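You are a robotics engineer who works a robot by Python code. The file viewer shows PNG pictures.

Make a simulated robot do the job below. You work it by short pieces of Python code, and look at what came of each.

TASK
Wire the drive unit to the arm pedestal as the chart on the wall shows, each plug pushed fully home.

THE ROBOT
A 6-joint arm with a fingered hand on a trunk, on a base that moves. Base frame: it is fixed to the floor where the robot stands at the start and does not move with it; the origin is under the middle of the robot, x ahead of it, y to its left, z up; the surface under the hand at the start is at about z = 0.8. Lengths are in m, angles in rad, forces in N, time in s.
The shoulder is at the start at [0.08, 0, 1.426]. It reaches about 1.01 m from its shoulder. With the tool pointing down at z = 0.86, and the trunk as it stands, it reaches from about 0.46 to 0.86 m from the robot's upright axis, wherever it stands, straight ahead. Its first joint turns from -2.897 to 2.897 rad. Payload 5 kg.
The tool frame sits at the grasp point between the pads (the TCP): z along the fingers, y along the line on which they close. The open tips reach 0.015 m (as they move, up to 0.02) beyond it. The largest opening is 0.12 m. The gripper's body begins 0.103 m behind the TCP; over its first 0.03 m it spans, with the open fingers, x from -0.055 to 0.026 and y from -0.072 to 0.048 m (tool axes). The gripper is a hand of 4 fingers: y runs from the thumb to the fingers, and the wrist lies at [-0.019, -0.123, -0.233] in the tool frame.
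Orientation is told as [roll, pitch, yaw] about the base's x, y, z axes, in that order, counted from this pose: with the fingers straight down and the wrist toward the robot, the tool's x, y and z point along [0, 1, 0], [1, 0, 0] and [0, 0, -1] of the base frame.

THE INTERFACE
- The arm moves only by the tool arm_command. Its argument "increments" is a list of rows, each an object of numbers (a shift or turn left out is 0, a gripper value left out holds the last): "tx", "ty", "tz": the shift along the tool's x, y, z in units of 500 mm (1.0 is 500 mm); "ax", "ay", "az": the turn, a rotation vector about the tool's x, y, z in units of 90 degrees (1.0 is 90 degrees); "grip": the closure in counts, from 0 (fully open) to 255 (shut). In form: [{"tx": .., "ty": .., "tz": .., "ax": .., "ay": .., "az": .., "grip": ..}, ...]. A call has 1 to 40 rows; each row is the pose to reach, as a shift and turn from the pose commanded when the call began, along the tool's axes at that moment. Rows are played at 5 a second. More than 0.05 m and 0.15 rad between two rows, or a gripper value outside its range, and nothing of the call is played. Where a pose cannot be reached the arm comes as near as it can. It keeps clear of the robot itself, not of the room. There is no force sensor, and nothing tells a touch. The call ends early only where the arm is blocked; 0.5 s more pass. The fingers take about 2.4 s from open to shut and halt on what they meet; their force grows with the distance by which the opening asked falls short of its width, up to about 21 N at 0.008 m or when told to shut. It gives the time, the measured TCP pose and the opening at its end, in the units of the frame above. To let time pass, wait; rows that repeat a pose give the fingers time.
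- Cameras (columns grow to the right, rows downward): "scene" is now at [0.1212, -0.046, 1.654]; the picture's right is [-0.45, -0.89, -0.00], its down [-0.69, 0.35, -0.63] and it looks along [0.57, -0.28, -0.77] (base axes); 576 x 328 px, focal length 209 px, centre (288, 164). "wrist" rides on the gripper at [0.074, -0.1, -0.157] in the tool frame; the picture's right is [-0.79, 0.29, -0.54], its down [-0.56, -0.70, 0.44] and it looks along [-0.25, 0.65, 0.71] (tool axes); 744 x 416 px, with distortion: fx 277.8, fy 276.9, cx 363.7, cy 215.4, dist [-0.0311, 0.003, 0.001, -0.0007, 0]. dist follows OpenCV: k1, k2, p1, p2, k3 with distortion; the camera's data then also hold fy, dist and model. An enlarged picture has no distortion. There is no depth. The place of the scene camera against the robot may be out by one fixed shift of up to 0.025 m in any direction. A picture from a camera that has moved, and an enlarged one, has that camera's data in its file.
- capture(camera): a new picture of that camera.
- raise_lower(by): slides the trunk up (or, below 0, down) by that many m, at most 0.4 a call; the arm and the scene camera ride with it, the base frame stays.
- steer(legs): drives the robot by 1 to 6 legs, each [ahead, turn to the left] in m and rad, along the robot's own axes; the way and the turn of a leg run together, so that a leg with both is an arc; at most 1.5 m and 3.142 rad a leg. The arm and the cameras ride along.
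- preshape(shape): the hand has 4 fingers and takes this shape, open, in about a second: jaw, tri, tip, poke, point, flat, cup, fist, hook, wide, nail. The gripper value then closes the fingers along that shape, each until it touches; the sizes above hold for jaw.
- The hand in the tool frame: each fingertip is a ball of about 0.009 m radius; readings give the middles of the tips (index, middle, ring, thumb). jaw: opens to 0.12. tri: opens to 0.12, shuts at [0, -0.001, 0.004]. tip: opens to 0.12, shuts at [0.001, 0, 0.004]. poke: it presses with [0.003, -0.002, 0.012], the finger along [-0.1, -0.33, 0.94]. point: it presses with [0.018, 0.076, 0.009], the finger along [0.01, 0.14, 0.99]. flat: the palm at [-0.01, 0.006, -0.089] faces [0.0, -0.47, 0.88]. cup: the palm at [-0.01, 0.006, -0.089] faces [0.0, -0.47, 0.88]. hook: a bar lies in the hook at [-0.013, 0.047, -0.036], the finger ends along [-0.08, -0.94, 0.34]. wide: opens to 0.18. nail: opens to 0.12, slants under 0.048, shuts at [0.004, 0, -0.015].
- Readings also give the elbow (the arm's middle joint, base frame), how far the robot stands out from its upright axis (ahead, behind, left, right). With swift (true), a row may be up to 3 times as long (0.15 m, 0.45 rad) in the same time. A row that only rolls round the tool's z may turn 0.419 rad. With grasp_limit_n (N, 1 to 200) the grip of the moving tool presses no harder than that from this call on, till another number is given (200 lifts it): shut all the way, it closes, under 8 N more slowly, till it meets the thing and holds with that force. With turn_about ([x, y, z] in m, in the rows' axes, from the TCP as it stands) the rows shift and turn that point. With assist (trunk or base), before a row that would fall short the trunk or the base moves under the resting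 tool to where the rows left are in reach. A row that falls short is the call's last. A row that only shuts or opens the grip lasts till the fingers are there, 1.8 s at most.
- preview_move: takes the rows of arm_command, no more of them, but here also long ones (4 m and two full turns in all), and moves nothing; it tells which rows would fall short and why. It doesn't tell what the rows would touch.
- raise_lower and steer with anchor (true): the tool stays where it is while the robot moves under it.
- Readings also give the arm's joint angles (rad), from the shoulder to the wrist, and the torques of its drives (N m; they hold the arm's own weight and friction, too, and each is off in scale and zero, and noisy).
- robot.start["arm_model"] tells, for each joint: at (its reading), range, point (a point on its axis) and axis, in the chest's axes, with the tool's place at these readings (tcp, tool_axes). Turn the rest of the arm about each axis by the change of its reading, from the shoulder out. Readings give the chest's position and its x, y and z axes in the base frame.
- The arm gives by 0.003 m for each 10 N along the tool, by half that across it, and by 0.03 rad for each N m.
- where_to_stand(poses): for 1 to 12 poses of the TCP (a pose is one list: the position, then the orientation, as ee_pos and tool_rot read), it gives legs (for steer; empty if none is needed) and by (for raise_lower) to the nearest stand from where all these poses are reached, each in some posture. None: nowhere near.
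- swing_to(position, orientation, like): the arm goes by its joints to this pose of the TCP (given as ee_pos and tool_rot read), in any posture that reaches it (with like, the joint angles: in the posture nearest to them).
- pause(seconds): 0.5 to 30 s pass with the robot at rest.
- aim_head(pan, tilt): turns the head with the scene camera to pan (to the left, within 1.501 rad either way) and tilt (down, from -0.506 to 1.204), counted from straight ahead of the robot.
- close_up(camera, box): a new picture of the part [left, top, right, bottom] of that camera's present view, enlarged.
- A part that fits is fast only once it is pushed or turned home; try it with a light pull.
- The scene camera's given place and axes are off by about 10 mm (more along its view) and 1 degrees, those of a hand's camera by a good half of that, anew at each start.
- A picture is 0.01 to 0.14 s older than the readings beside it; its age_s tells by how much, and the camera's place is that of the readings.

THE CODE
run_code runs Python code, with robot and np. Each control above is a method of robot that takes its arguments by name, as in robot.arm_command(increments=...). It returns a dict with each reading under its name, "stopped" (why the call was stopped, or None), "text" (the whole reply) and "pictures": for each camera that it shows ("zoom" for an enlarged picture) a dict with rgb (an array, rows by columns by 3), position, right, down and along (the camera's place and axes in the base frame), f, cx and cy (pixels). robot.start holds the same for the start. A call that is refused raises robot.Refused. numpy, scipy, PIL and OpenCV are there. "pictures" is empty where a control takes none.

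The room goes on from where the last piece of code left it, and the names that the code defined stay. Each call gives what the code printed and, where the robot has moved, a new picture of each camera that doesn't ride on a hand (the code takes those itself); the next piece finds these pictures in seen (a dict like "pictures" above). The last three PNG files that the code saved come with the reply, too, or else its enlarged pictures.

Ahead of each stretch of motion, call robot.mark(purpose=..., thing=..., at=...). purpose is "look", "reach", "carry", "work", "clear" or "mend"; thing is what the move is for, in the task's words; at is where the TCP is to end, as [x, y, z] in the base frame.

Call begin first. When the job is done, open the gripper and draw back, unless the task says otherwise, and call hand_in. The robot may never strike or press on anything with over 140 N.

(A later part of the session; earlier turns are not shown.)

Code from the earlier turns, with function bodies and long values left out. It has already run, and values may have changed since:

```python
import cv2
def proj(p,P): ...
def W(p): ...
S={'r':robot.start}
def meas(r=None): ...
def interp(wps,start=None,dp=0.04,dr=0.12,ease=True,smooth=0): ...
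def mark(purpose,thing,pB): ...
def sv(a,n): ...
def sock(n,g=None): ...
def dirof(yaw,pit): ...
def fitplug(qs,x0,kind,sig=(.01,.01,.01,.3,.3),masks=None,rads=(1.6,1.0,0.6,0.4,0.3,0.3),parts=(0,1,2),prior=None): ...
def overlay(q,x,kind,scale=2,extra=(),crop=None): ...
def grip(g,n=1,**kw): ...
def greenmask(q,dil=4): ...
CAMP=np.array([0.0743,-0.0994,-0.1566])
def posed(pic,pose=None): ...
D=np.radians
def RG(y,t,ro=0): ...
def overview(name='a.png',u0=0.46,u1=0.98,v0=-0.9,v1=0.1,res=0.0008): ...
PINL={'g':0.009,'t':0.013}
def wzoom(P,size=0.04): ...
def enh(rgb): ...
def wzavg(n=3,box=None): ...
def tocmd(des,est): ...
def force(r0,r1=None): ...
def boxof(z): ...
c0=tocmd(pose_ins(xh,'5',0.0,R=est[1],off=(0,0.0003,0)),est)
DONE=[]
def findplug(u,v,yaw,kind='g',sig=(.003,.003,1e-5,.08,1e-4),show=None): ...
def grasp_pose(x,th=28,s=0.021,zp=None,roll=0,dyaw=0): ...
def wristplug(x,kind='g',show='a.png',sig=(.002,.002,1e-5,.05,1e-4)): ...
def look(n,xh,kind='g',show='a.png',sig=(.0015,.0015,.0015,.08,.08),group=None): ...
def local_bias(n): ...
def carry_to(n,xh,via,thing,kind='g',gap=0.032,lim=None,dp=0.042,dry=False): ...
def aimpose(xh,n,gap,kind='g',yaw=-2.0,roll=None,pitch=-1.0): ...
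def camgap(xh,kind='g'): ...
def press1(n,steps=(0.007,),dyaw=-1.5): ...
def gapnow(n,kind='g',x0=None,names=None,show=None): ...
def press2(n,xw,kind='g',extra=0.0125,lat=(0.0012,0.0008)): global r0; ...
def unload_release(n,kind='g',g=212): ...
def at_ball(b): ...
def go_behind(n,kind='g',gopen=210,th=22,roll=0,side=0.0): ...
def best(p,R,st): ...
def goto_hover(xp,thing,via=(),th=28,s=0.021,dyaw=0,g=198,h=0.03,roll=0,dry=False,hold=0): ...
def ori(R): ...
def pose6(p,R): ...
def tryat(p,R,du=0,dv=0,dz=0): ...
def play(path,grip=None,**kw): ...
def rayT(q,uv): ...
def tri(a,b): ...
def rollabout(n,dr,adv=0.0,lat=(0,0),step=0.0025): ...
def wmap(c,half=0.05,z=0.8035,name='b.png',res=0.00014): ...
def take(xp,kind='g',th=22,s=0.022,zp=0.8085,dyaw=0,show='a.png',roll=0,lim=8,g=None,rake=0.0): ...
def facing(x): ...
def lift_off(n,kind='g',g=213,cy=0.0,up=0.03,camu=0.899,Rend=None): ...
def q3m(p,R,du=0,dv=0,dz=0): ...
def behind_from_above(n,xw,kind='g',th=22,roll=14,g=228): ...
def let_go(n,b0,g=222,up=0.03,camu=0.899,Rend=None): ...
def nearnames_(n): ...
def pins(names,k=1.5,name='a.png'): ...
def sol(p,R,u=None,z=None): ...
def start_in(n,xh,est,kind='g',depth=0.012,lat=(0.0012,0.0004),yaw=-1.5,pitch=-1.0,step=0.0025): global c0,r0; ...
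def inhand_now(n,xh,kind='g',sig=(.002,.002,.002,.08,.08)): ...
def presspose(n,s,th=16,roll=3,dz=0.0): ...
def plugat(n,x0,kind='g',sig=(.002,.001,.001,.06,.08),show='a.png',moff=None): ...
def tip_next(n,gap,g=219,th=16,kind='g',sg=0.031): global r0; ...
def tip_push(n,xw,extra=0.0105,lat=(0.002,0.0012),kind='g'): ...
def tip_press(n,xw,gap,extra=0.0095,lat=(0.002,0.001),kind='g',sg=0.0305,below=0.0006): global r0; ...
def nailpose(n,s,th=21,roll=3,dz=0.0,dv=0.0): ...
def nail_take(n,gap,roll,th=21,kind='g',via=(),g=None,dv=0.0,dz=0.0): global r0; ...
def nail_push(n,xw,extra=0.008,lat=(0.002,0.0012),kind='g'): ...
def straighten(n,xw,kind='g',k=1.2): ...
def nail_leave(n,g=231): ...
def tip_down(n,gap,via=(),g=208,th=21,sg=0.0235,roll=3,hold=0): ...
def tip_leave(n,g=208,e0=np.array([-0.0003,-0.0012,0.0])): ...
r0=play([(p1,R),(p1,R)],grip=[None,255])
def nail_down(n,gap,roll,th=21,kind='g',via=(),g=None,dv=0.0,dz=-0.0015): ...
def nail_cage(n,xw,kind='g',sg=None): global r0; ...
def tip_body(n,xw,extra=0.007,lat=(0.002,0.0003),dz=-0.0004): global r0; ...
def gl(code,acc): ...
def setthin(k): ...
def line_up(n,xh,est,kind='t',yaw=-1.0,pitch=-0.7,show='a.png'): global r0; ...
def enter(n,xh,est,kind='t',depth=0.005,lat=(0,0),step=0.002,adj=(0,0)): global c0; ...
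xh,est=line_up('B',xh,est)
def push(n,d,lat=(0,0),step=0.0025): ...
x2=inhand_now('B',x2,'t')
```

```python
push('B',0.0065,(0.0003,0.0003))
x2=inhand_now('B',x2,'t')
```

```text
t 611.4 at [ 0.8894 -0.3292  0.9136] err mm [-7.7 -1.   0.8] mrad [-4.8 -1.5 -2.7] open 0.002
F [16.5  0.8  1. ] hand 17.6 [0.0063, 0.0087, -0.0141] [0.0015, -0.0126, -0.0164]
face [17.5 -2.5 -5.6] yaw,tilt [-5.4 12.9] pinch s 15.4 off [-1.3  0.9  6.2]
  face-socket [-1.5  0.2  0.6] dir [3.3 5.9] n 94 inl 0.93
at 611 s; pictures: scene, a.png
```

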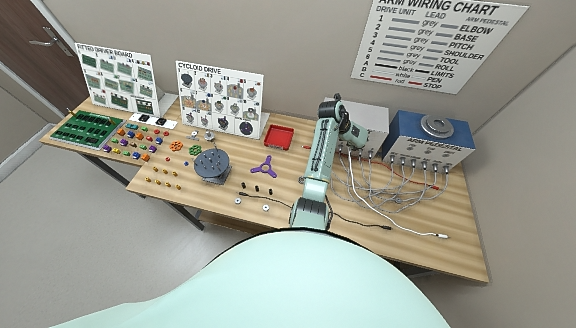

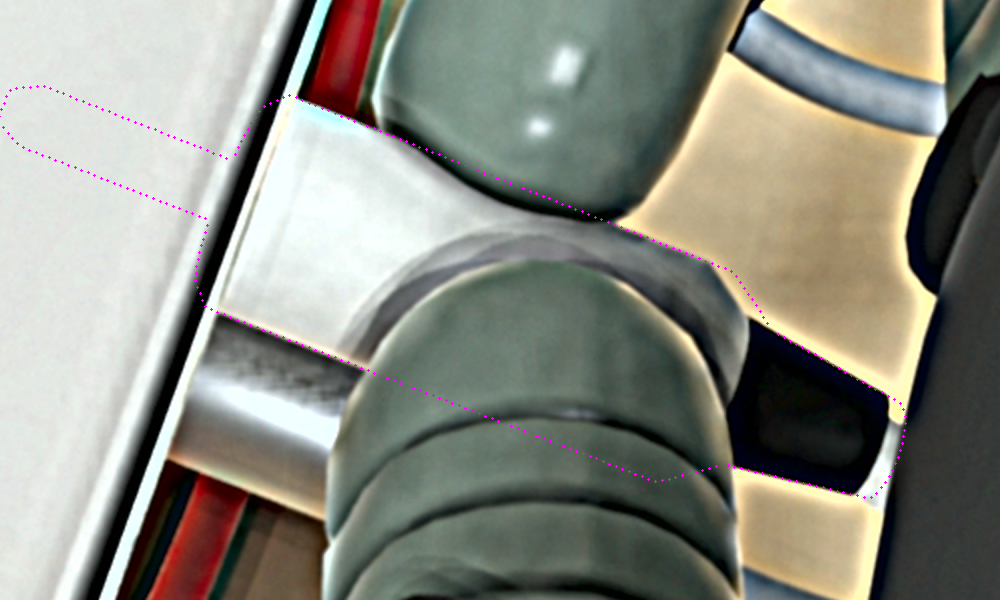

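```python
def rearfit(n,xh,kind='t',show='a.png'):
    w=wzavg(); pm,Rm=meas(); pm=pm+S['moff']; q=posed(w,(pm,Rm)); m=greenmask(q,3)
    # hide what the box top covers, and the face
    uv=proj(q,W(np.array([[sock(n)[0]-0.004,sock(n)[1]+dv,sock(n)[2]] for dv in (-0.05,0.05)]))); 
    ed=proj(q,W(np.array([[sock(n)[0]-0.002,sock(n)[1]+dv,0.985] for dv in (-0.08,0.02)])))
    H,Wd=m.shape; yy,xx=np.mgrid[:H,:Wd]
    for l in (uv,ed):
        nn=np.array([l[1,1]-l[0,1],l[0,0]-l[1,0]]); c=proj(q,W(sock(n)-[0.04,0,0])); sg=np.sign((c-l[0])@nn)
        m=m|(sg*((xx-l[0,0])*nn[0]+(yy-l[0,1])*nn[1])<0)
    def pr(x):
        a=dirof(*x[3:]); g=sock(n)[0]-x[0]; t=x[:3]+a*g/a[0]; return np.r_[(t-sock(n))[1:]/0.0015,x[3:]/0.06]
    best_=None
    for g in (0,0.001,0.002,0.003,0.004):
        x,info=fitplug([q],np.r_[sock(n)-[g,0,0],0,0],kind,masks=[m],rads=(.8,.6,.4,.3,.25),parts=(1,2),prior=pr); sc=info['n']*info['inl']
        if best_ is None or sc>best_[0]: best_=(sc,x,info)
    _,xw,info=best_; ft=np.array(S['r']['fingertips']); c=pm+Rm@((ft[0]+ft[3])/2); a=dirof(*xw[3:]); s=(xw[:3]-c)@a
    print('  face-socket',((xw[:3]-sock(n))*1e3).round(1),'yaw,pitch',np.degrees(xw[3:]).round(1),'n',info['n'],'inl %.2f'%info['inl'],'s %.1f'%(s*1e3),'off',((xw[:3]-s*a-c)*1e3).round(1))
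    q['rgb']=enh(q['rgb']); sv(overlay(q,xw,kind,2,crop=(sock(n)-[0.018,0,0],1100,700)),show); return xw
xw=rearfit('B',x2)
```

```text
face-socket [ 0.7 -0.1  0. ] yaw,pitch [-0.3 -1.1] n 75 inl 0.99 s 18.3 off [-0.1  0.4 -5.1]
at 611 s; pictures: a.png
```

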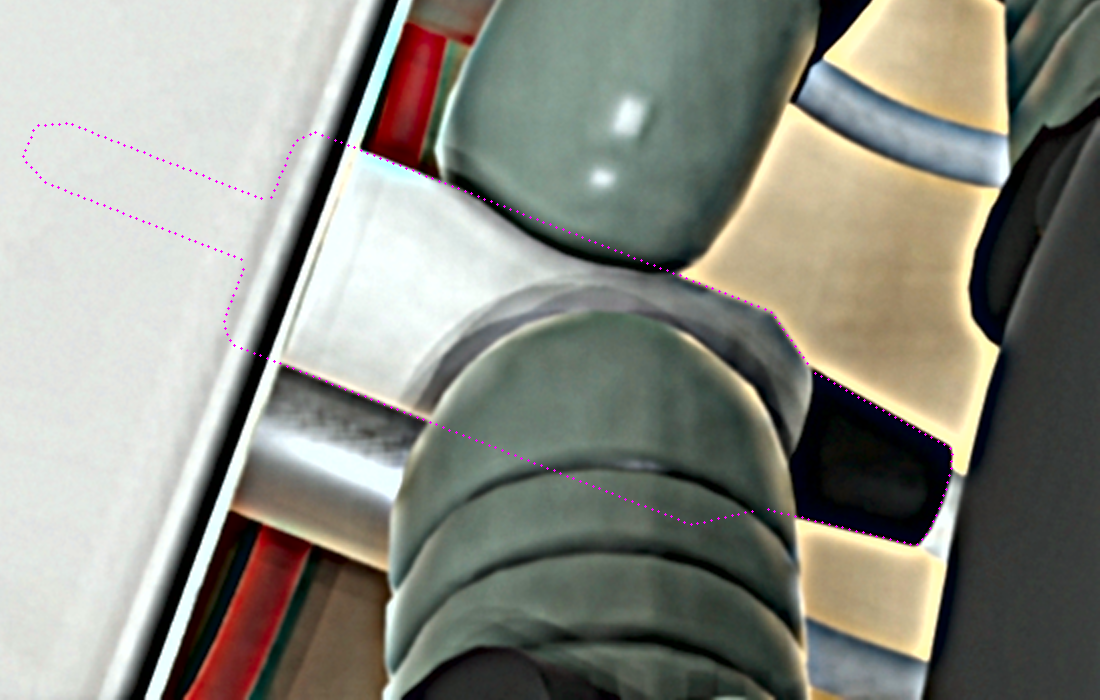

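```python
push('B',0.0025,(0.0002,0.0))
xw=rearfit('B',x2)
```

```text
t 612.1 at [ 0.8915 -0.328   0.9146] err mm [-8.1  0.1  1.8] mrad [-1.9 -2.6 -1.8] open 0.0023
F [18.2 -0.6 -0.1] hand 19.7 [0.0063, 0.0087, -0.0141] [0.0, -0.0136, -0.0173]
  face-socket [ 1.   0.8 -0.1] yaw,pitch [-0.2 -2.1] n 71 inl 0.97 s 17.5 off [-0.2 -0.5 -6.1]
at 612 s; pictures: scene, a.png
```

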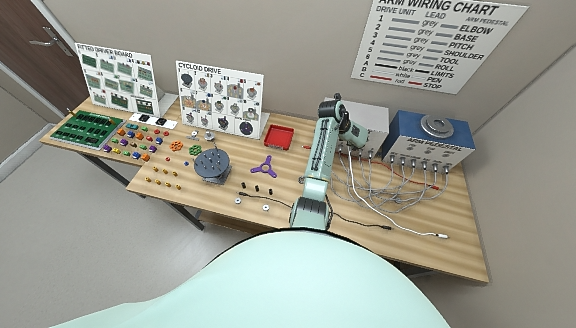

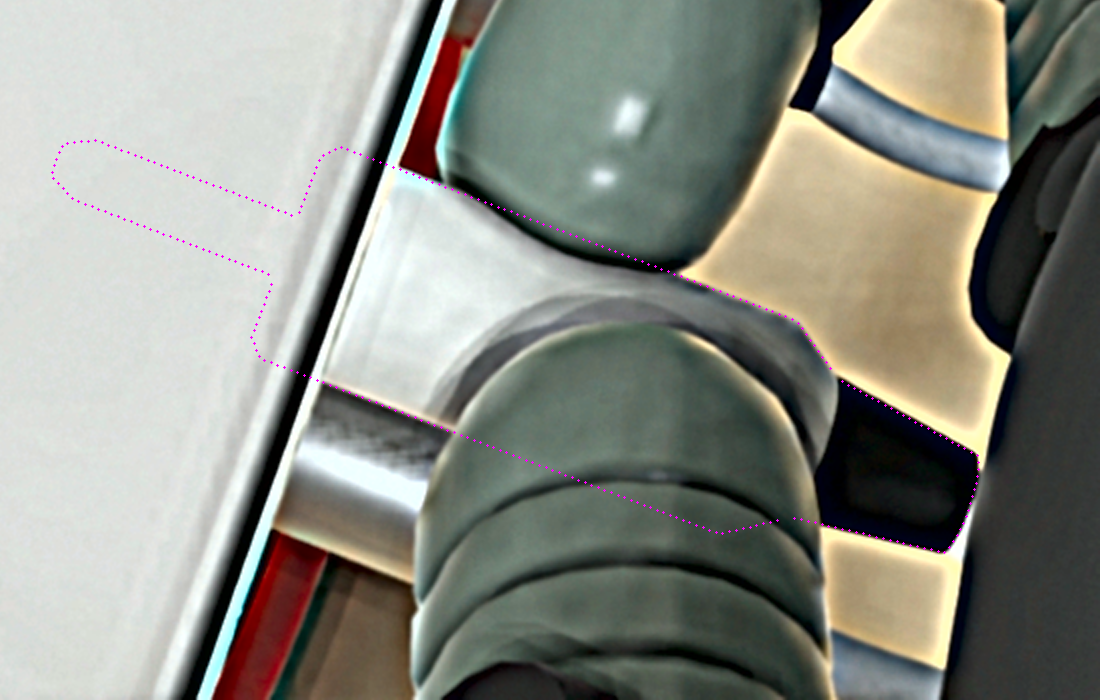

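```python
def release(n,kind='t',g=214,up=0.032,camu=0.897,pull=0.003,Rend=None):
    p,R=S['cmd']; unload=meas()[0][0]+S['moff'][0]-S['bias'][0]-p[0]; p1=p+[min(0,unload)-0.0015-pull,0,0]
    r=play(interp([(p1,R,0.004)],ease=False)); print('light pull F',force(r0).round(1))
    Re=R if Rend is None else Rend; pe=p1+[0,0,up]; pe[0]=camu-S['bias'][0]-(Re@CAMP)[0]
    mark('clear','plug in '+n,pe)
    path=[(p1+[0.001,0,0],R)]*3+interp([(p1+[0.001,0,0.014],R,0.007),(pe,Re,0.016)],start=(p1+[0.001,0,0],R),ease=False)
    play(path,grip=g)
release('B')
pins(['B','1','2','3','4','5'])
xw=gapnow('B','t',x0=np.r_[sock('B'),0,0],show='b.png')
```

```text
t 613.0 at [ 0.8898 -0.3281  0.9129] err mm [ 1.4 -0.   0.1] mrad [-0.9 -5.6 -3.1] open 0.0019
light pull F [-3.   1.7  1.6]
t 615.8 at [ 0.8728 -0.327   0.9457] err mm [-1.4  1.1  0.9] mrad [-1.9 -4.6 -1. ] open 0.0209
1 not in view
cam [ 0.8954 -0.2445  1.1263]
  face-socket [-0.   0.4  1. ] yaw,pitch [-1.3 -1.4] inl 0.99 s 36.3 off [ -0.8   2.4 -36. ] p-cmd [-1.2  0.4  0.2]
at 616 s; pictures: scene, a.png, b.png
```

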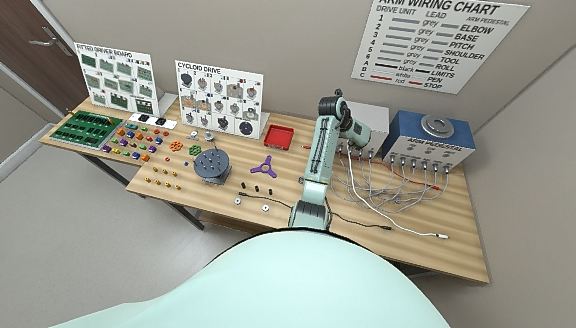

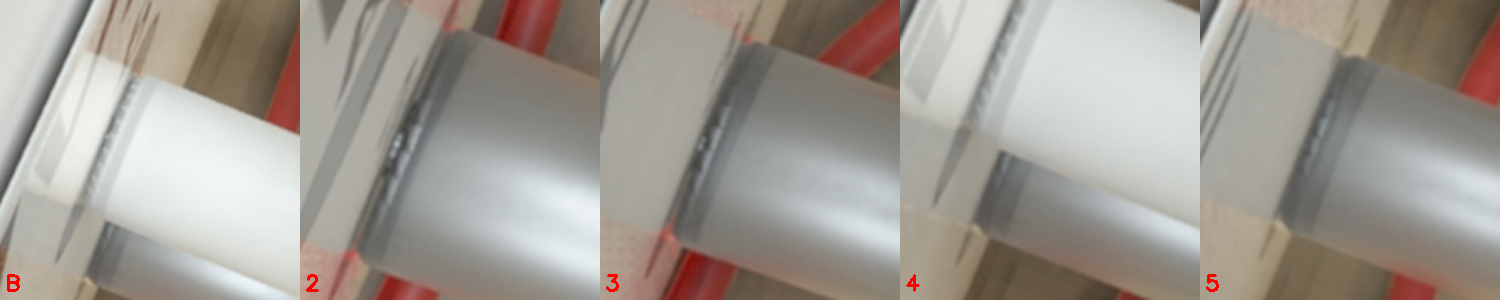

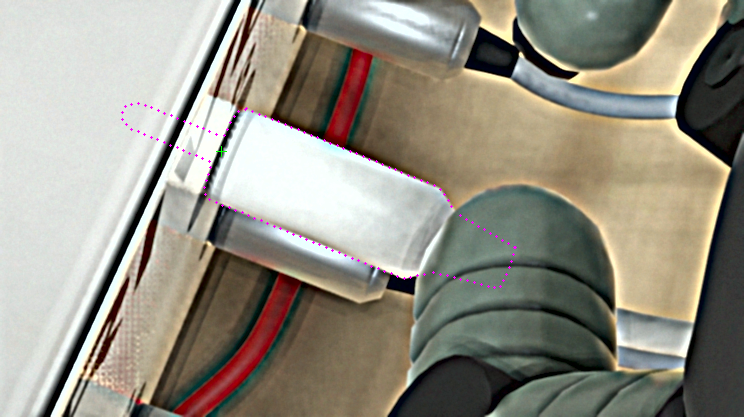

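```python
DONE.append('B')
overview('a.png',0.46,0.95,-0.87,-0.1,0.0006);
xwR=findplug(0.624,-0.735,-84,'t',sig=(.005,.005,1e-5,.12,1e-4),show='b.png')
x_=xwR.copy(); x_[:2]-=[0.007,0.002]
pg,Rg=grasp_pose(x_,21,0.022,0.807)
for dz in (-0.04,0,0.04): print(dz,tryat(pg,Rg,dz=dz),tryat(pg+[0,0,0.05],Rg,dz=dz),q3m(pg,Rg,dz=dz))
```

```text
plug [ 0.6221 -0.7461] yaw -86.3 inl 0.95 sc 1.13
-0.04 0.22 0.10 m0.22/e0.83
0 0.35 0.20 m0.35/e0.63
0.04 x 0.31 x
at 616 s; pictures: scene, a.png, b.png
```

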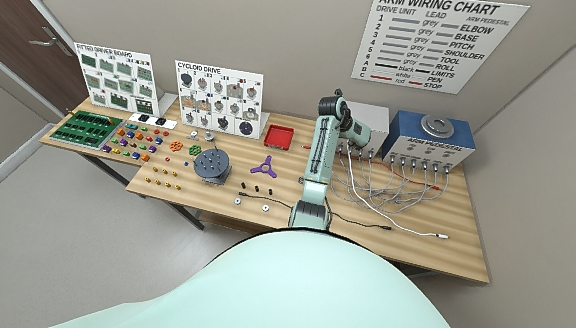

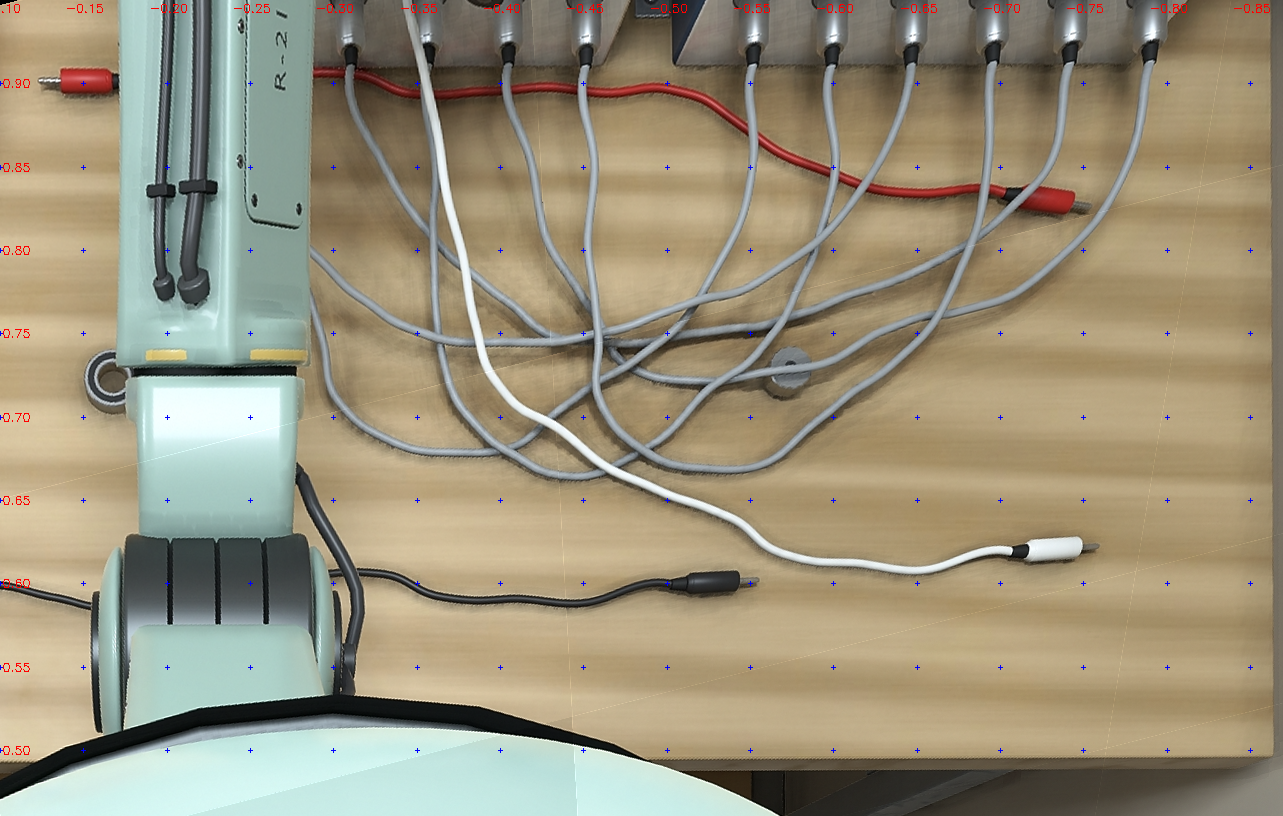

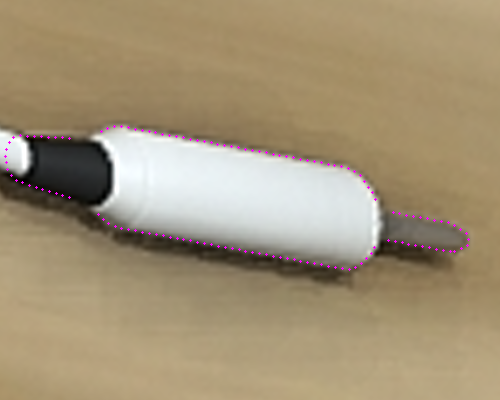

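```python
S['what']='white lead, plug for PEN'
p,R=S['cmd']
via=[(p+[-0.035,-0.02,0.02],RG(-4,21,4),0.03),(np.array([0.70,-0.60,0.93]),RG(-50,21,2))]
ok=goto_hover(x_,S['what'],via,th=21,s=0.022,g=214)
if ok: xwR=wristplug(x_,'t',sig=(.003,.003,1e-5,.06,1e-4))
```

```text
rows 18 min margin 0.11 max joint step 0.17 end q [ 0.69  0.73  0.64 -0.67 -1.67  2.55]
t 619.5 at [ 0.6115 -0.7297  0.8232] err mm [-0.5 -0.2  0.2] mrad [-2.3 -3.2 -0.7] open 0.0209
wrist plug [ 0.6169 -0.7495] yaw -86.1 moved [ 1.8 -1.4] inl 0.99 sc 0.86
at 620 s; pictures: scene, a.png
```

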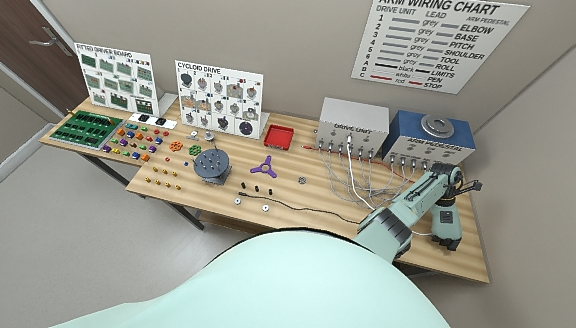

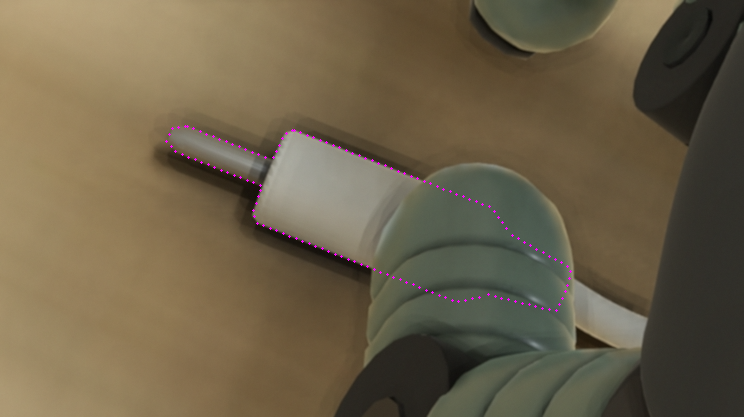

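```python
xh=take(xwR,'t',th=21,s=0.022,zp=0.8085,g=214)
```

```text
t 620.8 at [ 0.6142 -0.731   0.7942] err mm [ 0.4 -0.1  1.7] mrad [-2.2 -4.2 -1.9] open 0.0209
  tips [0.0037, 0.0189, -0.0152] [0.003, -0.0201, -0.0172] F [-0.7  0.4 -1.2]
t 622.3 open 0.0056 [0.0054, 0.0097, -0.0152] [0.0036, -0.0149, -0.0177] None
  F [-0.5  0.2 -0.1]
face [23.5 -4.  -4.4] yaw,tilt [-3.8 20.6] pinch s 22.1 off [-1.6 -0.   4.3]
  n 187 inl 0.97 sc 1.00 tips [0.0054, 0.0097, -0.0152] [0.0036, -0.0149, -0.0177]
at 622 s; pictures: scene, a.png
```

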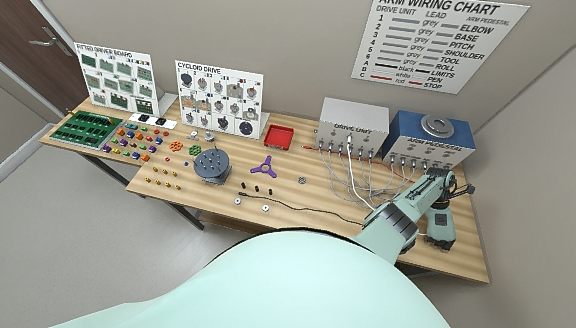

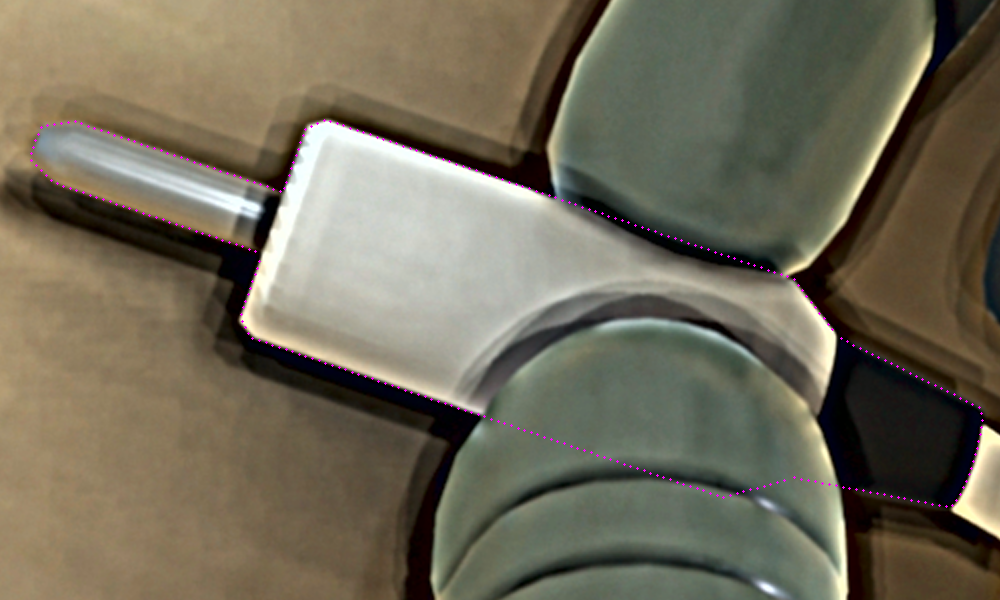

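```python
XT=np.array([0.0235,-0.0031,-0.0036,D(-0.3),D(19.5)])
p,R=S['cmd']
via=[(p+[0,0,0.016],R,0.008),(p+[0.005,0.01,0.06],RG(-80,21),0.025),(np.array([0.70,-0.66,0.955]),RG(-40,21,3))]
ok=carry_to('PEN',XT,via,S['what'],'t',gap=0.028,lim=12)
if ok:
    grip(255,grasp_limit_n=200)
    xh,est=look('PEN',XT,'t',sig=(.002,.002,.002,.08,.1))
```

```text
rows 20 min margin 0.18 max joint step 0.21 end q [ 0.42  0.65  1.19 -0.42 -1.38  1.3 ]
t 626.5 at [ 0.843  -0.5786  0.9134] err mm [-0.6 -0.7  1. ] mrad [0.2 2.3 1.3] open 0.0032
t 627.1 open 0.003 [0.0057, 0.0091, -0.0135] [0.0036, -0.0143, -0.0168] None
  rings [('PEN', 60, 0.23), ('STOP', 60, 0.23)] corr [ 1.2  0.3  0.8 -1.2 -1.4  1. ] r 11.001 b 0.02
face [24.2 -3.1 -3.8] yaw,tilt [-0.8 18.5] pinch s 22.1 off [-1.5 -0.2  4.3]
  n 169 inl 0.97 sc 0.94 tips [0.0057, 0.0091, -0.0135] [0.0036, -0.0143, -0.0168]
tip-socket [-29.1   0.4   1.3] dir deg [-1.5  0.1] p-cmd [-0.2  1.4  0.9] rot [ 1.7 -1.5  1.5]
at 627 s; pictures: scene, a.png
```

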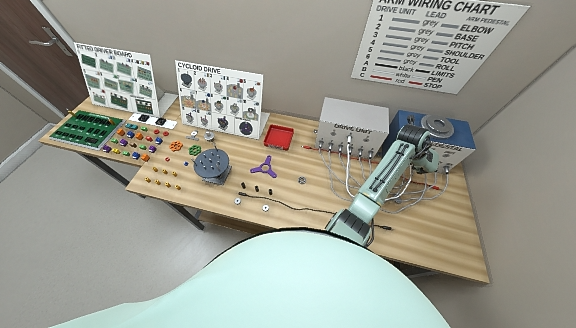

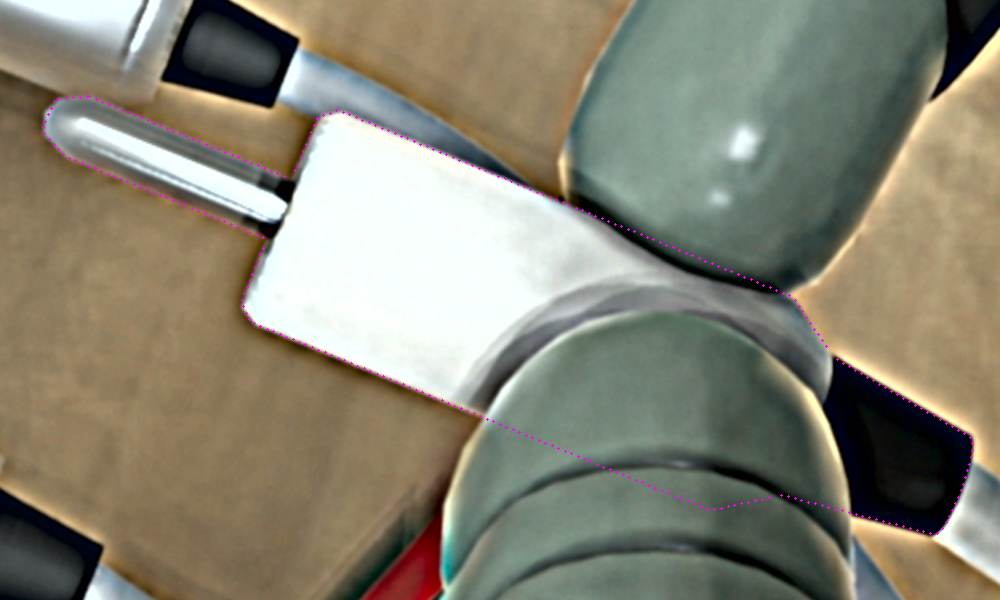

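```python
S['what']='white lead, plug into PEN'
xh,est=line_up('PEN',xh,est,show='b.png')
enter('PEN',xh,est,depth=0.009,lat=(0.0003,0.0002))
x2=inhand_now('PEN',xh,'t')
```

```text
t 628.5 at [ 0.865  -0.5787  0.9113] err mm [-0.9  0.  -0.3] mrad [ 1.8 -5.2  1.5] open 0.003
  rings [('PEN', 60, 0.22), ('STOP', 59, 0.23)] corr [ 0.7  0.8 -0.1 -0.2 -0.8  1.8] r 11.001 b 0.04
face [24.3 -3.1 -3.9] yaw,tilt [-0.6 18.6] pinch s 22.2 off [-1.4 -0.3  4.2]
  n 169 inl 0.97 sc 0.97 tips [0.0057, 0.0091, -0.0135] [0.0036, -0.0143, -0.0168]
tip-socket [-7.5  1.1  0.8] dir deg [-1.2 -0.5] p-cmd [-1.1  2.5  1.4] rot [ 2.  -6.5  1.3]
t 630.3 at [ 0.8792 -0.5782  0.9123] err mm [-3.2  1.3  1.3] mrad [-1.2 -5.1  1.5] open 0.0022
F [ 5.2 -0.8 -0.2] hand 6.7 [0.0057, 0.0091, -0.0135] [0.0022, -0.0137, -0.017]
face [22.5 -2.  -2.5] yaw,tilt [ 0.7 20.8] pinch s 21.9 off [-1.9  0.1  5. ]
  face-socket [-8.   1.  -0.1] dir [-2.1 -2.9] n 101 inl 0.93
at 630 s; pictures: scene, b.png, a.png
```

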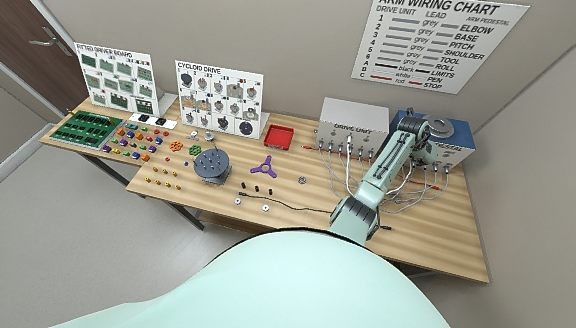

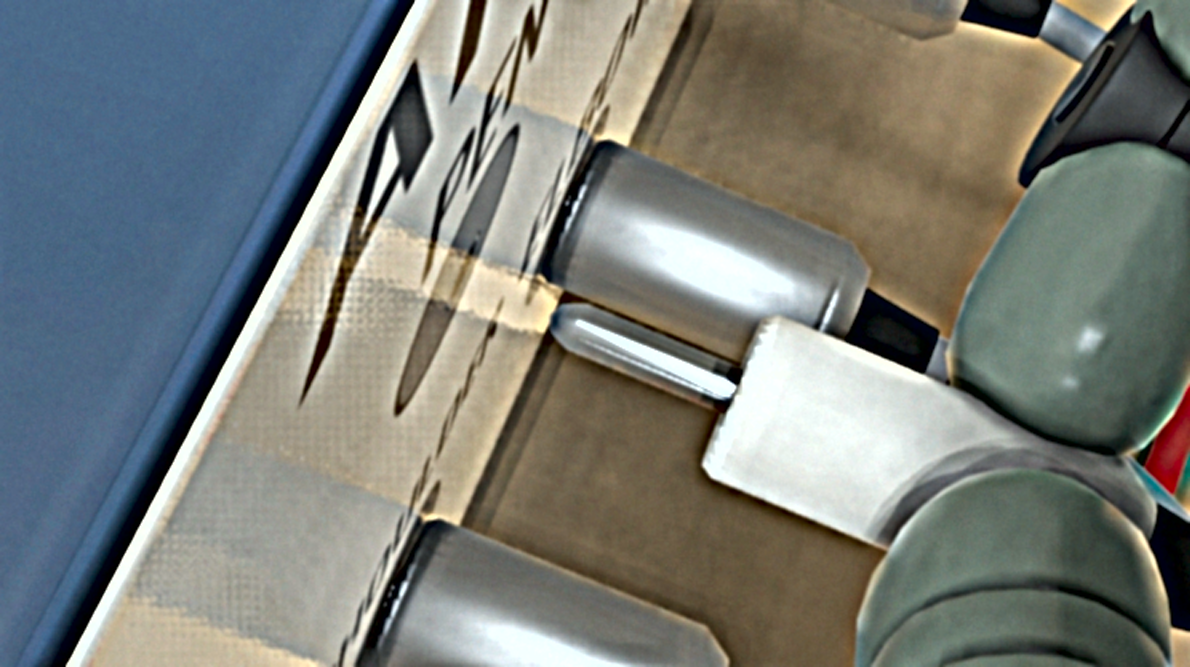

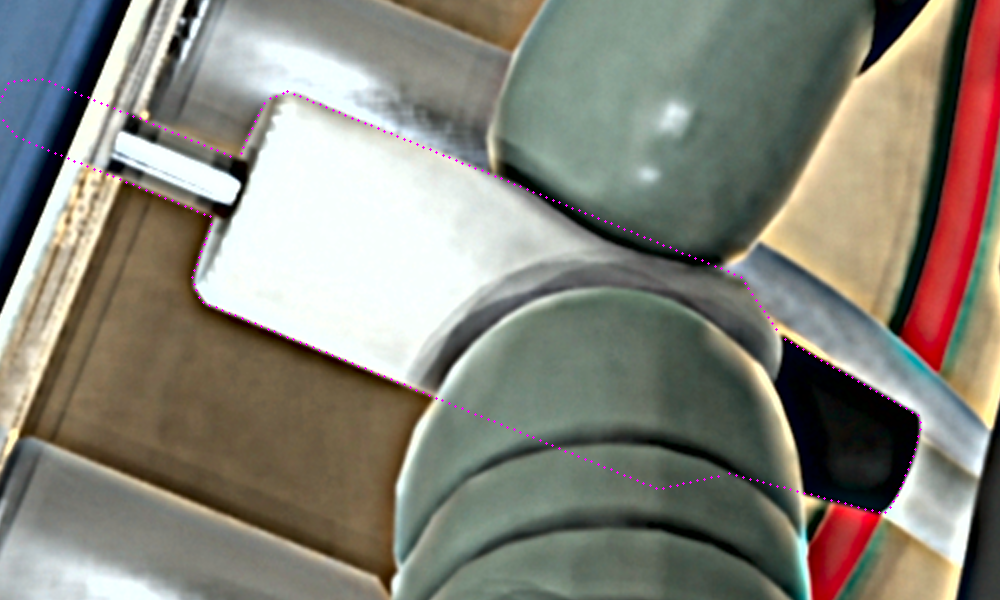

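```python
push('PEN',0.0155,(0.0005,0.0002))
xw=rearfit('PEN',x2)
```

```text
t 632.1 at [ 0.8881 -0.5796  0.9121] err mm [-9.8 -0.6  0.9] mrad [-0.3 -5.1 -3.5] open 0.0026
F [19.4 -1.1  0. ] hand 15.6 [0.0072, 0.0088, -0.0144] [-0.0035, -0.0134, -0.0177]
  face-socket [-2.8  0.1  0.3] yaw,pitch [ 0.4 -1. ] n 54 inl 0.85 s 20.3 off [-0.1 -0.1 -5.6]
at 632 s; pictures: scene, a.png
```

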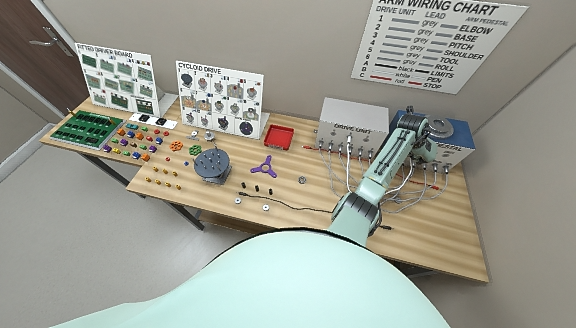

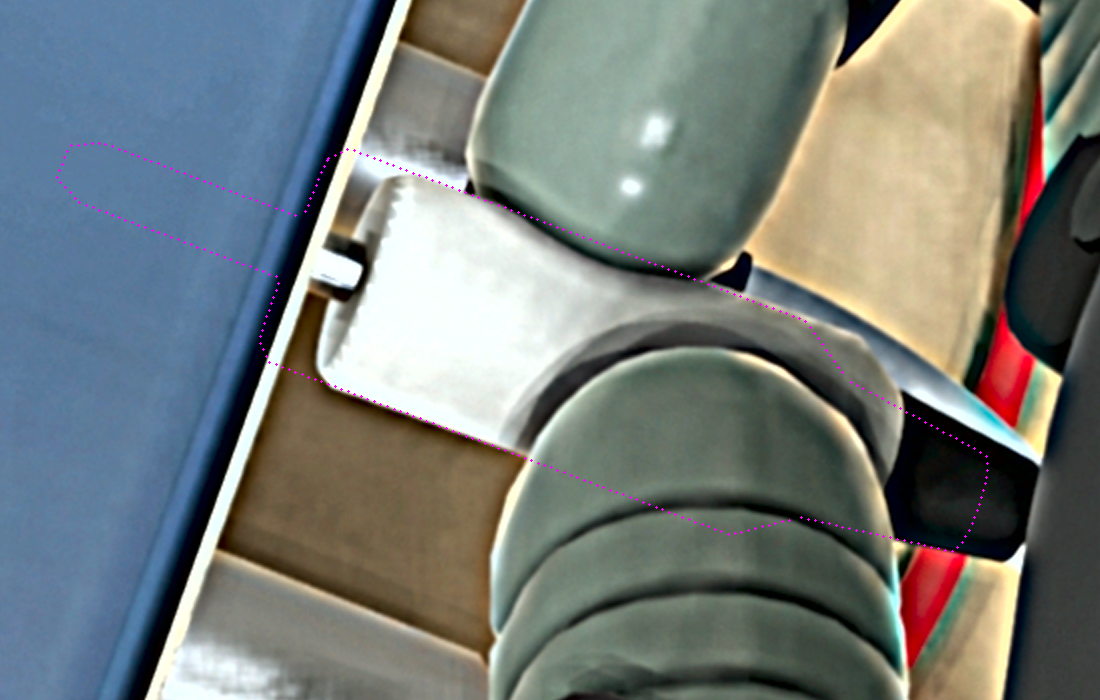

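```python
def cock(n,g0,kind='t',show='a.png'):
    w=wzavg(); pm,Rm=meas(); pm=pm+S['moff']; q=posed(w,(pm,Rm)); m=greenmask(q,3)
    ed=proj(q,W(np.array([[sock(n)[0]-0.0012,sock(n)[1]+dv,0.985] for dv in (-0.08,0.02)])))
    H,Wd=m.shape; yy,xx=np.mgrid[:H,:Wd]; l=ed
    nn=np.array([l[1,1]-l[0,1],l[0,0]-l[1,0]]); c=proj(q,W(sock(n)-[0.04,0,0])); sg=np.sign((c-l[0])@nn); m=m|(sg*((xx-l[0,0])*nn[0]+(yy-l[0,1])*nn[1])<0)
    def pr(x):
        a=dirof(*x[3:]); g=sock(n)[0]-x[0]; t=x[:3]+a*g/a[0]; return np.r_[(t-sock(n))[1:]/0.0015,x[3:]/0.25]
    out=[]
    for g in g0:
      for y,pt in ((0,0),(4,8),(-4,-8)):
        x0=np.r_[sock(n)-g*dirof(D(y),D(pt)),D(y),D(pt)]
        x,info=fitplug([q],x0,kind,masks=[m],rads=(.9,.6,.4,.3,.25),parts=(1,2),prior=pr); out.append((info['n']*info['inl'],x,info))
    out.sort(key=lambda t:-t[0]); ft=np.array(S['r']['fingertips']); c=pm+Rm@((ft[0]+ft[3])/2)
    for sc,xw,info in out[:3]:
        a=dirof(*xw[3:]); s=(xw[:3]-c)@a
        print('  face-socket',((xw[:3]-sock(n))*1e3).round(1),'yaw,pitch',np.degrees(xw[3:]).round(1),'n',info['n'],'inl %.2f'%info['inl'],'s %.1f'%(s*1e3),'off',((xw[:3]-s*a-c)*1e3).round(1))
    xw=out[0][1]; q['rgb']=enh(q['rgb']); sv(overlay(q,xw,kind,2,crop=(sock(n)-[0.02,0,0],1100,700)),show); return xw
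xw=cock('PEN',(0.005,0.0065,0.008))
print(S['r']['fingertips'],S['moff'])
```

```text
face-socket [-6.   0.2  0.4] yaw,pitch [1.9 0. ] n 103 inl 0.89 s 17.0 off [ 0.  -0.4 -5.8]
  face-socket [-6.   0.3  0.6] yaw,pitch [2.2 0.6] n 103 inl 0.89 s 16.9 off [ 0.1 -0.4 -5.8]
  face-socket [-6.   0.2  0.4] yaw,pitch [1.9 0. ] n 103 inl 0.88 s 17.0 off [ 0.  -0.4 -5.9]
[[0.0072, 0.0088, -0.0144], [-0.0107, -0.0024, -0.0688], [-0.0331, -0.005, -0.0777], [-0.0035, -0.0134, -0.0177]] [-0.00023561  0.00253041  0.00168479]
at 632 s; pictures: a.png
```

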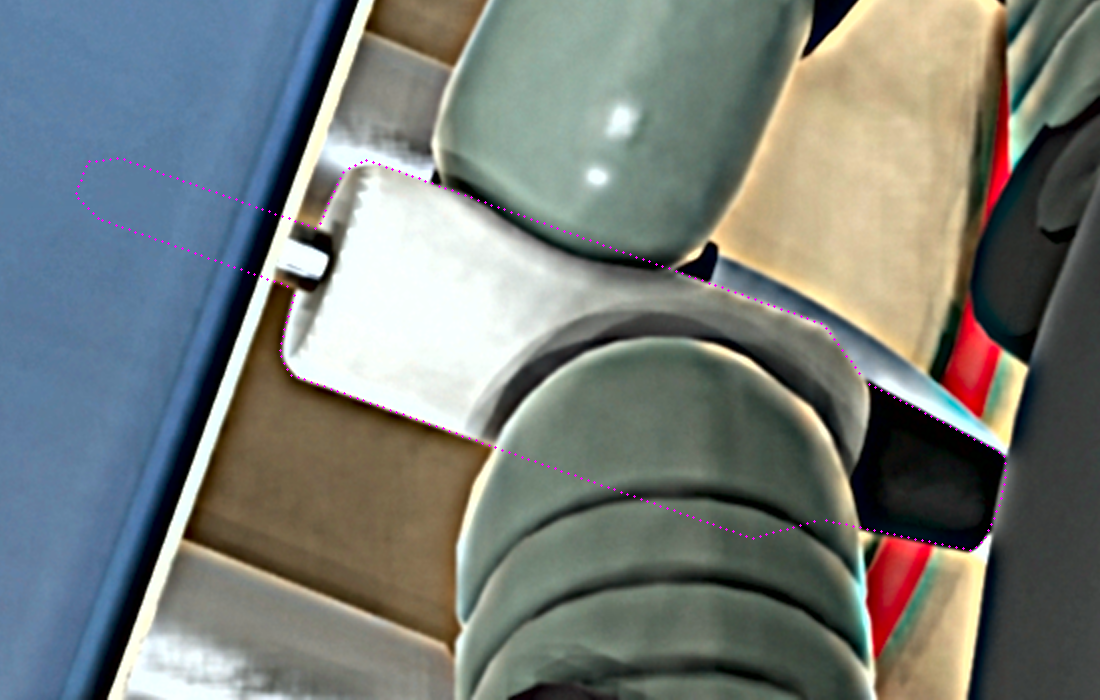

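```python
push('PEN',0.0,(0.003,0.0003),step=0.0015)
xw=cock('PEN',(0.0,0.002,0.004,0.006))
```

```text
t 632.8 at [ 0.888  -0.5789  0.9138] err mm [-9.8 -2.9  2.3] mrad [ 0.8 -4.2 -7.4] open 0.0026
F [17.3  2.8  0.1] hand 15.5 [0.0065, 0.0102, -0.0142] [-0.0026, -0.0136, -0.0179]
  face-socket [-5.7 -0.2  0.9] yaw,pitch [-1.1 -3.9] n 100 inl 0.85 s 17.7 off [-0.4 -0.  -5.8]
  face-socket [-5.7 -0.1  1. ] yaw,pitch [-1.  -3.8] n 98 inl 0.86 s 17.6 off [-0.4 -0.  -5.8]
  face-socket [-6.6 -1.5 -1.9] yaw,pitch [ 6.3 13.2] n 68 inl 0.88 s 13.4 off [  3.4  -3.1 -12.8]
at 633 s; pictures: scene, a.png
```

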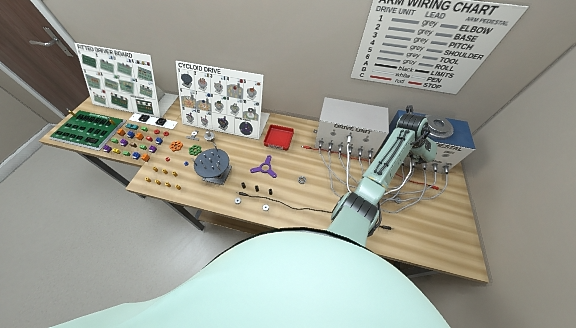

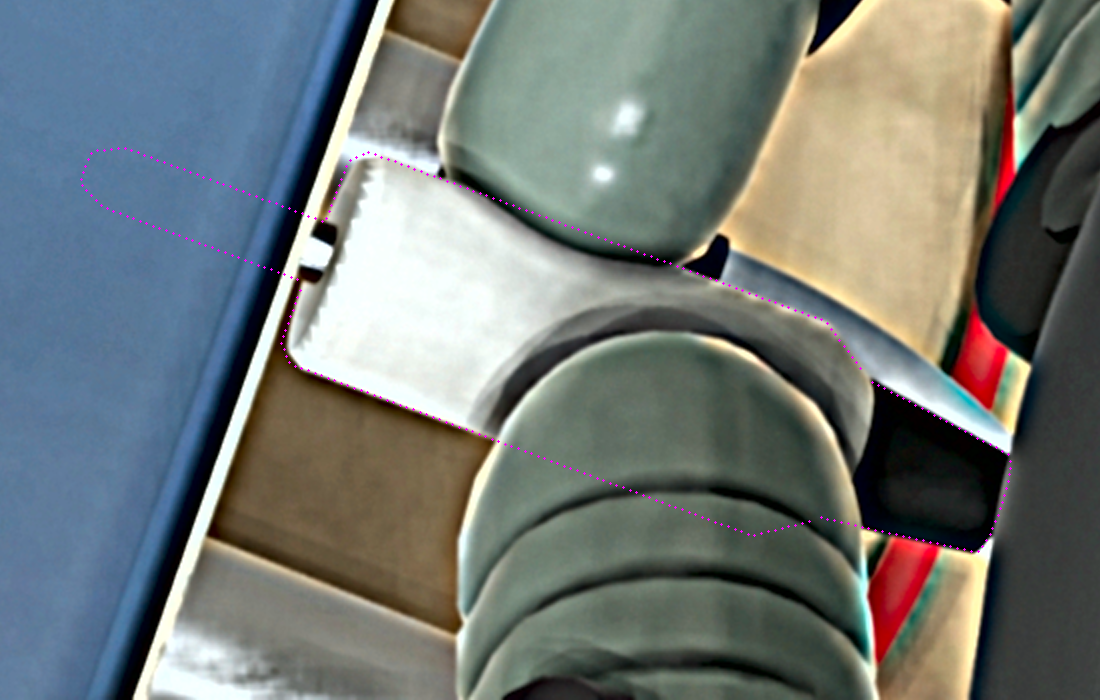

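```python
push('PEN',0.0,(0.0003,0.0024),step=0.0012)
xw=cock('PEN',(0.0,0.002,0.004,0.006))
```

```text
t 633.7 at [ 0.8923 -0.5769  0.9133] err mm [-5.6 -1.2 -0.6] mrad [ 2.8 -4.2 -6.4] open 0.0025
F [9.9 4.8 2.1] hand 19.8 [0.0065, 0.0102, -0.0142] [-0.0025, -0.0128, -0.0167]
  face-socket [-1.   1.2 -0.5] yaw,pitch [-4.1 -9.9] n 76 inl 0.92 s 18.4 off [-0.7  0.7 -4.1]
  face-socket [-1.   1.3 -0.3] yaw,pitch [-3.7 -9. ] n 75 inl 0.91 s 18.4 off [-0.6  0.7 -4.2]
  face-socket [-1.   1.2 -0.4] yaw,pitch [-3.8 -9.2] n 75 inl 0.89 s 18.4 off [-0.6  0.7 -4.2]
at 634 s; pictures: scene, a.png
```

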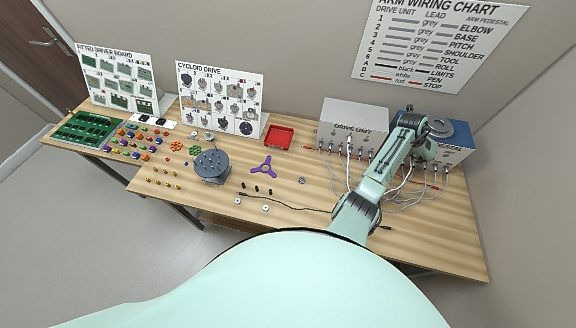

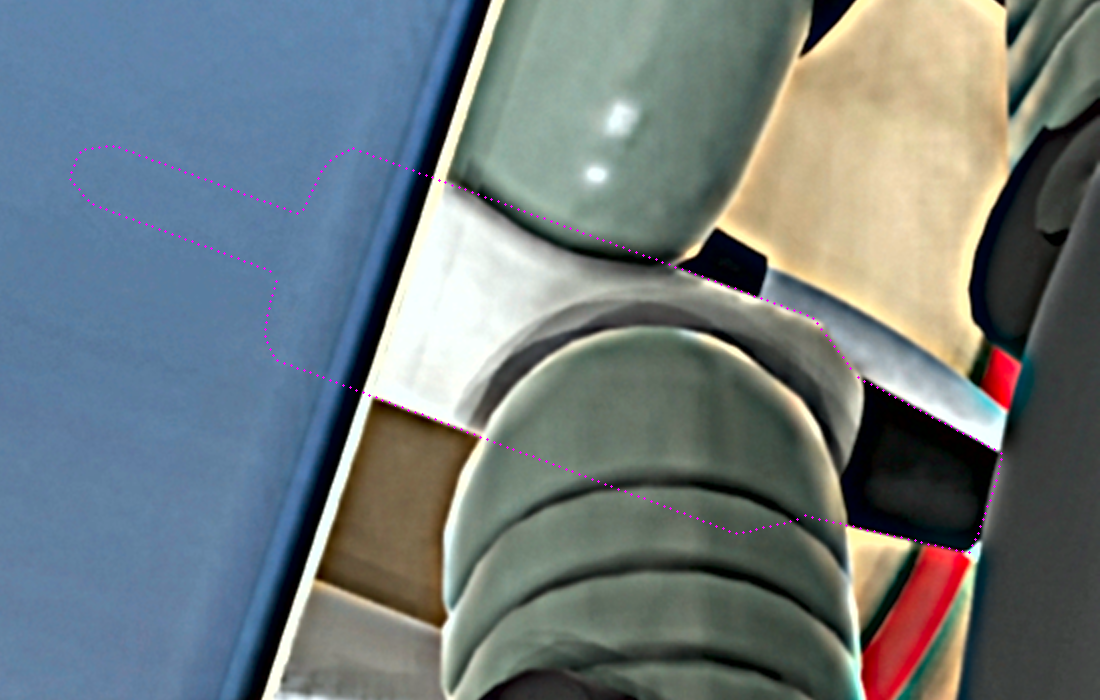

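```python
push('PEN',0.0042,(-0.0008,0.0),step=0.0021)
xw=rearfit('PEN',x2)
```

```text
t 634.5 at [ 0.8932 -0.5778  0.9141] err mm [-8.9 -1.3  0.2] mrad [ 2.8 -2.2 -6.2] open 0.0022
F [15.8  2.1  2. ] hand 20.7 [0.0065, 0.0102, -0.0142] [-0.0025, -0.0128, -0.0167]
  face-socket [-0.4  0.8  1.1] yaw,pitch [-0.8 -3.6] n 69 inl 0.86 s 17.6 off [-0.3  0.2 -5.4]
at 634 s; pictures: scene, a.png
```

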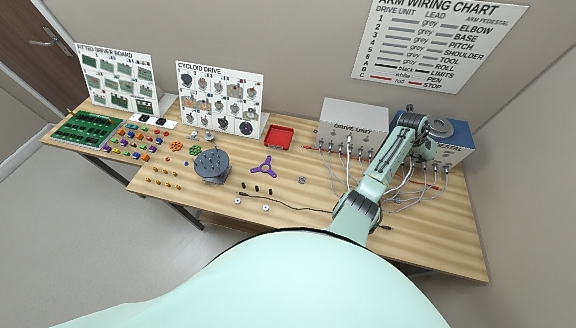

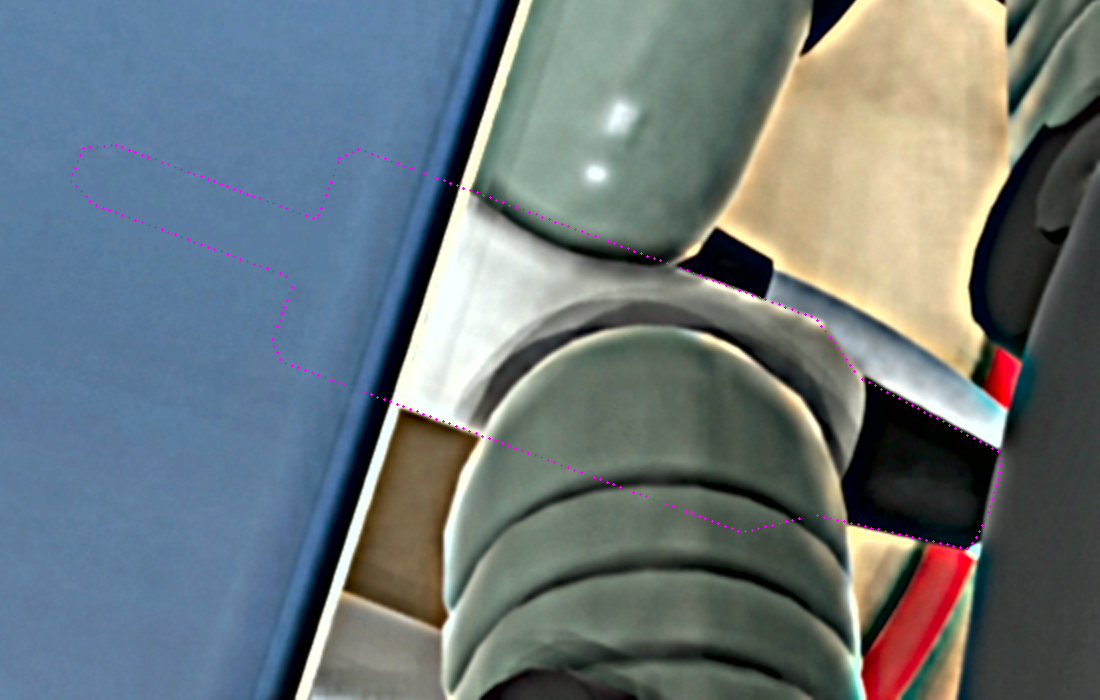

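```python
def release(n,kind='t',g=214,up=0.032,camu=0.897,pull=0.0025,Rend=None,lat=(0,0)):
    p,R=S['cmd']; unload=meas()[0][0]+S['moff'][0]-S['bias'][0]-p[0]; p1=p+[min(0,unload)-0.0015-pull,lat[0],lat[1]]
    r=play(interp([(p1,R,0.004)],ease=False)); print('light pull F',force(r0).round(1))
    Re=R if Rend is None else Rend; pe=p1+[0,0,up]; pe[0]=camu-S['bias'][0]-(Re@CAMP)[0]
    mark('clear','plug in '+n,pe)
    path=[(p1+[0.001,0,0],R)]*3+interp([(p1+[0.001,0,0.014],R,0.007),(pe,Re,0.016)],start=(p1+[0.001,0,0],R),ease=False)
    play(path,grip=g)
release('PEN',lat=(-0.002,-0.001))
pins(['PEN','BASE','SHOULDER','ELBOW','PITCH'])
xw=gapnow('PEN','t',x0=np.r_[sock('PEN'),0,0],show='b.png')
```

```text
t 635.7 at [ 0.8921 -0.5784  0.9128] err mm [ 2.   0.1 -0.1] mrad [ 0.8 -4.2 -0.4] open 0.0016
light pull F [-3.9  2.   1.5]
t 637.6 at [ 0.8715 -0.5784  0.9445] err mm [-0.5  0.1 -0.4] mrad [-3.3 -6.   0.4] open 0.0204
cam [ 0.8965 -0.4958  1.1247]
  face-socket [-0.1 -1.4 -1.7] yaw,pitch [-1.9 -3.7] inl 0.99 s 39.8 off [ -2.2   2.7 -34.5] p-cmd [-0.4 -0.1 -1.5]
at 638 s; pictures: scene, a.png, b.png
```

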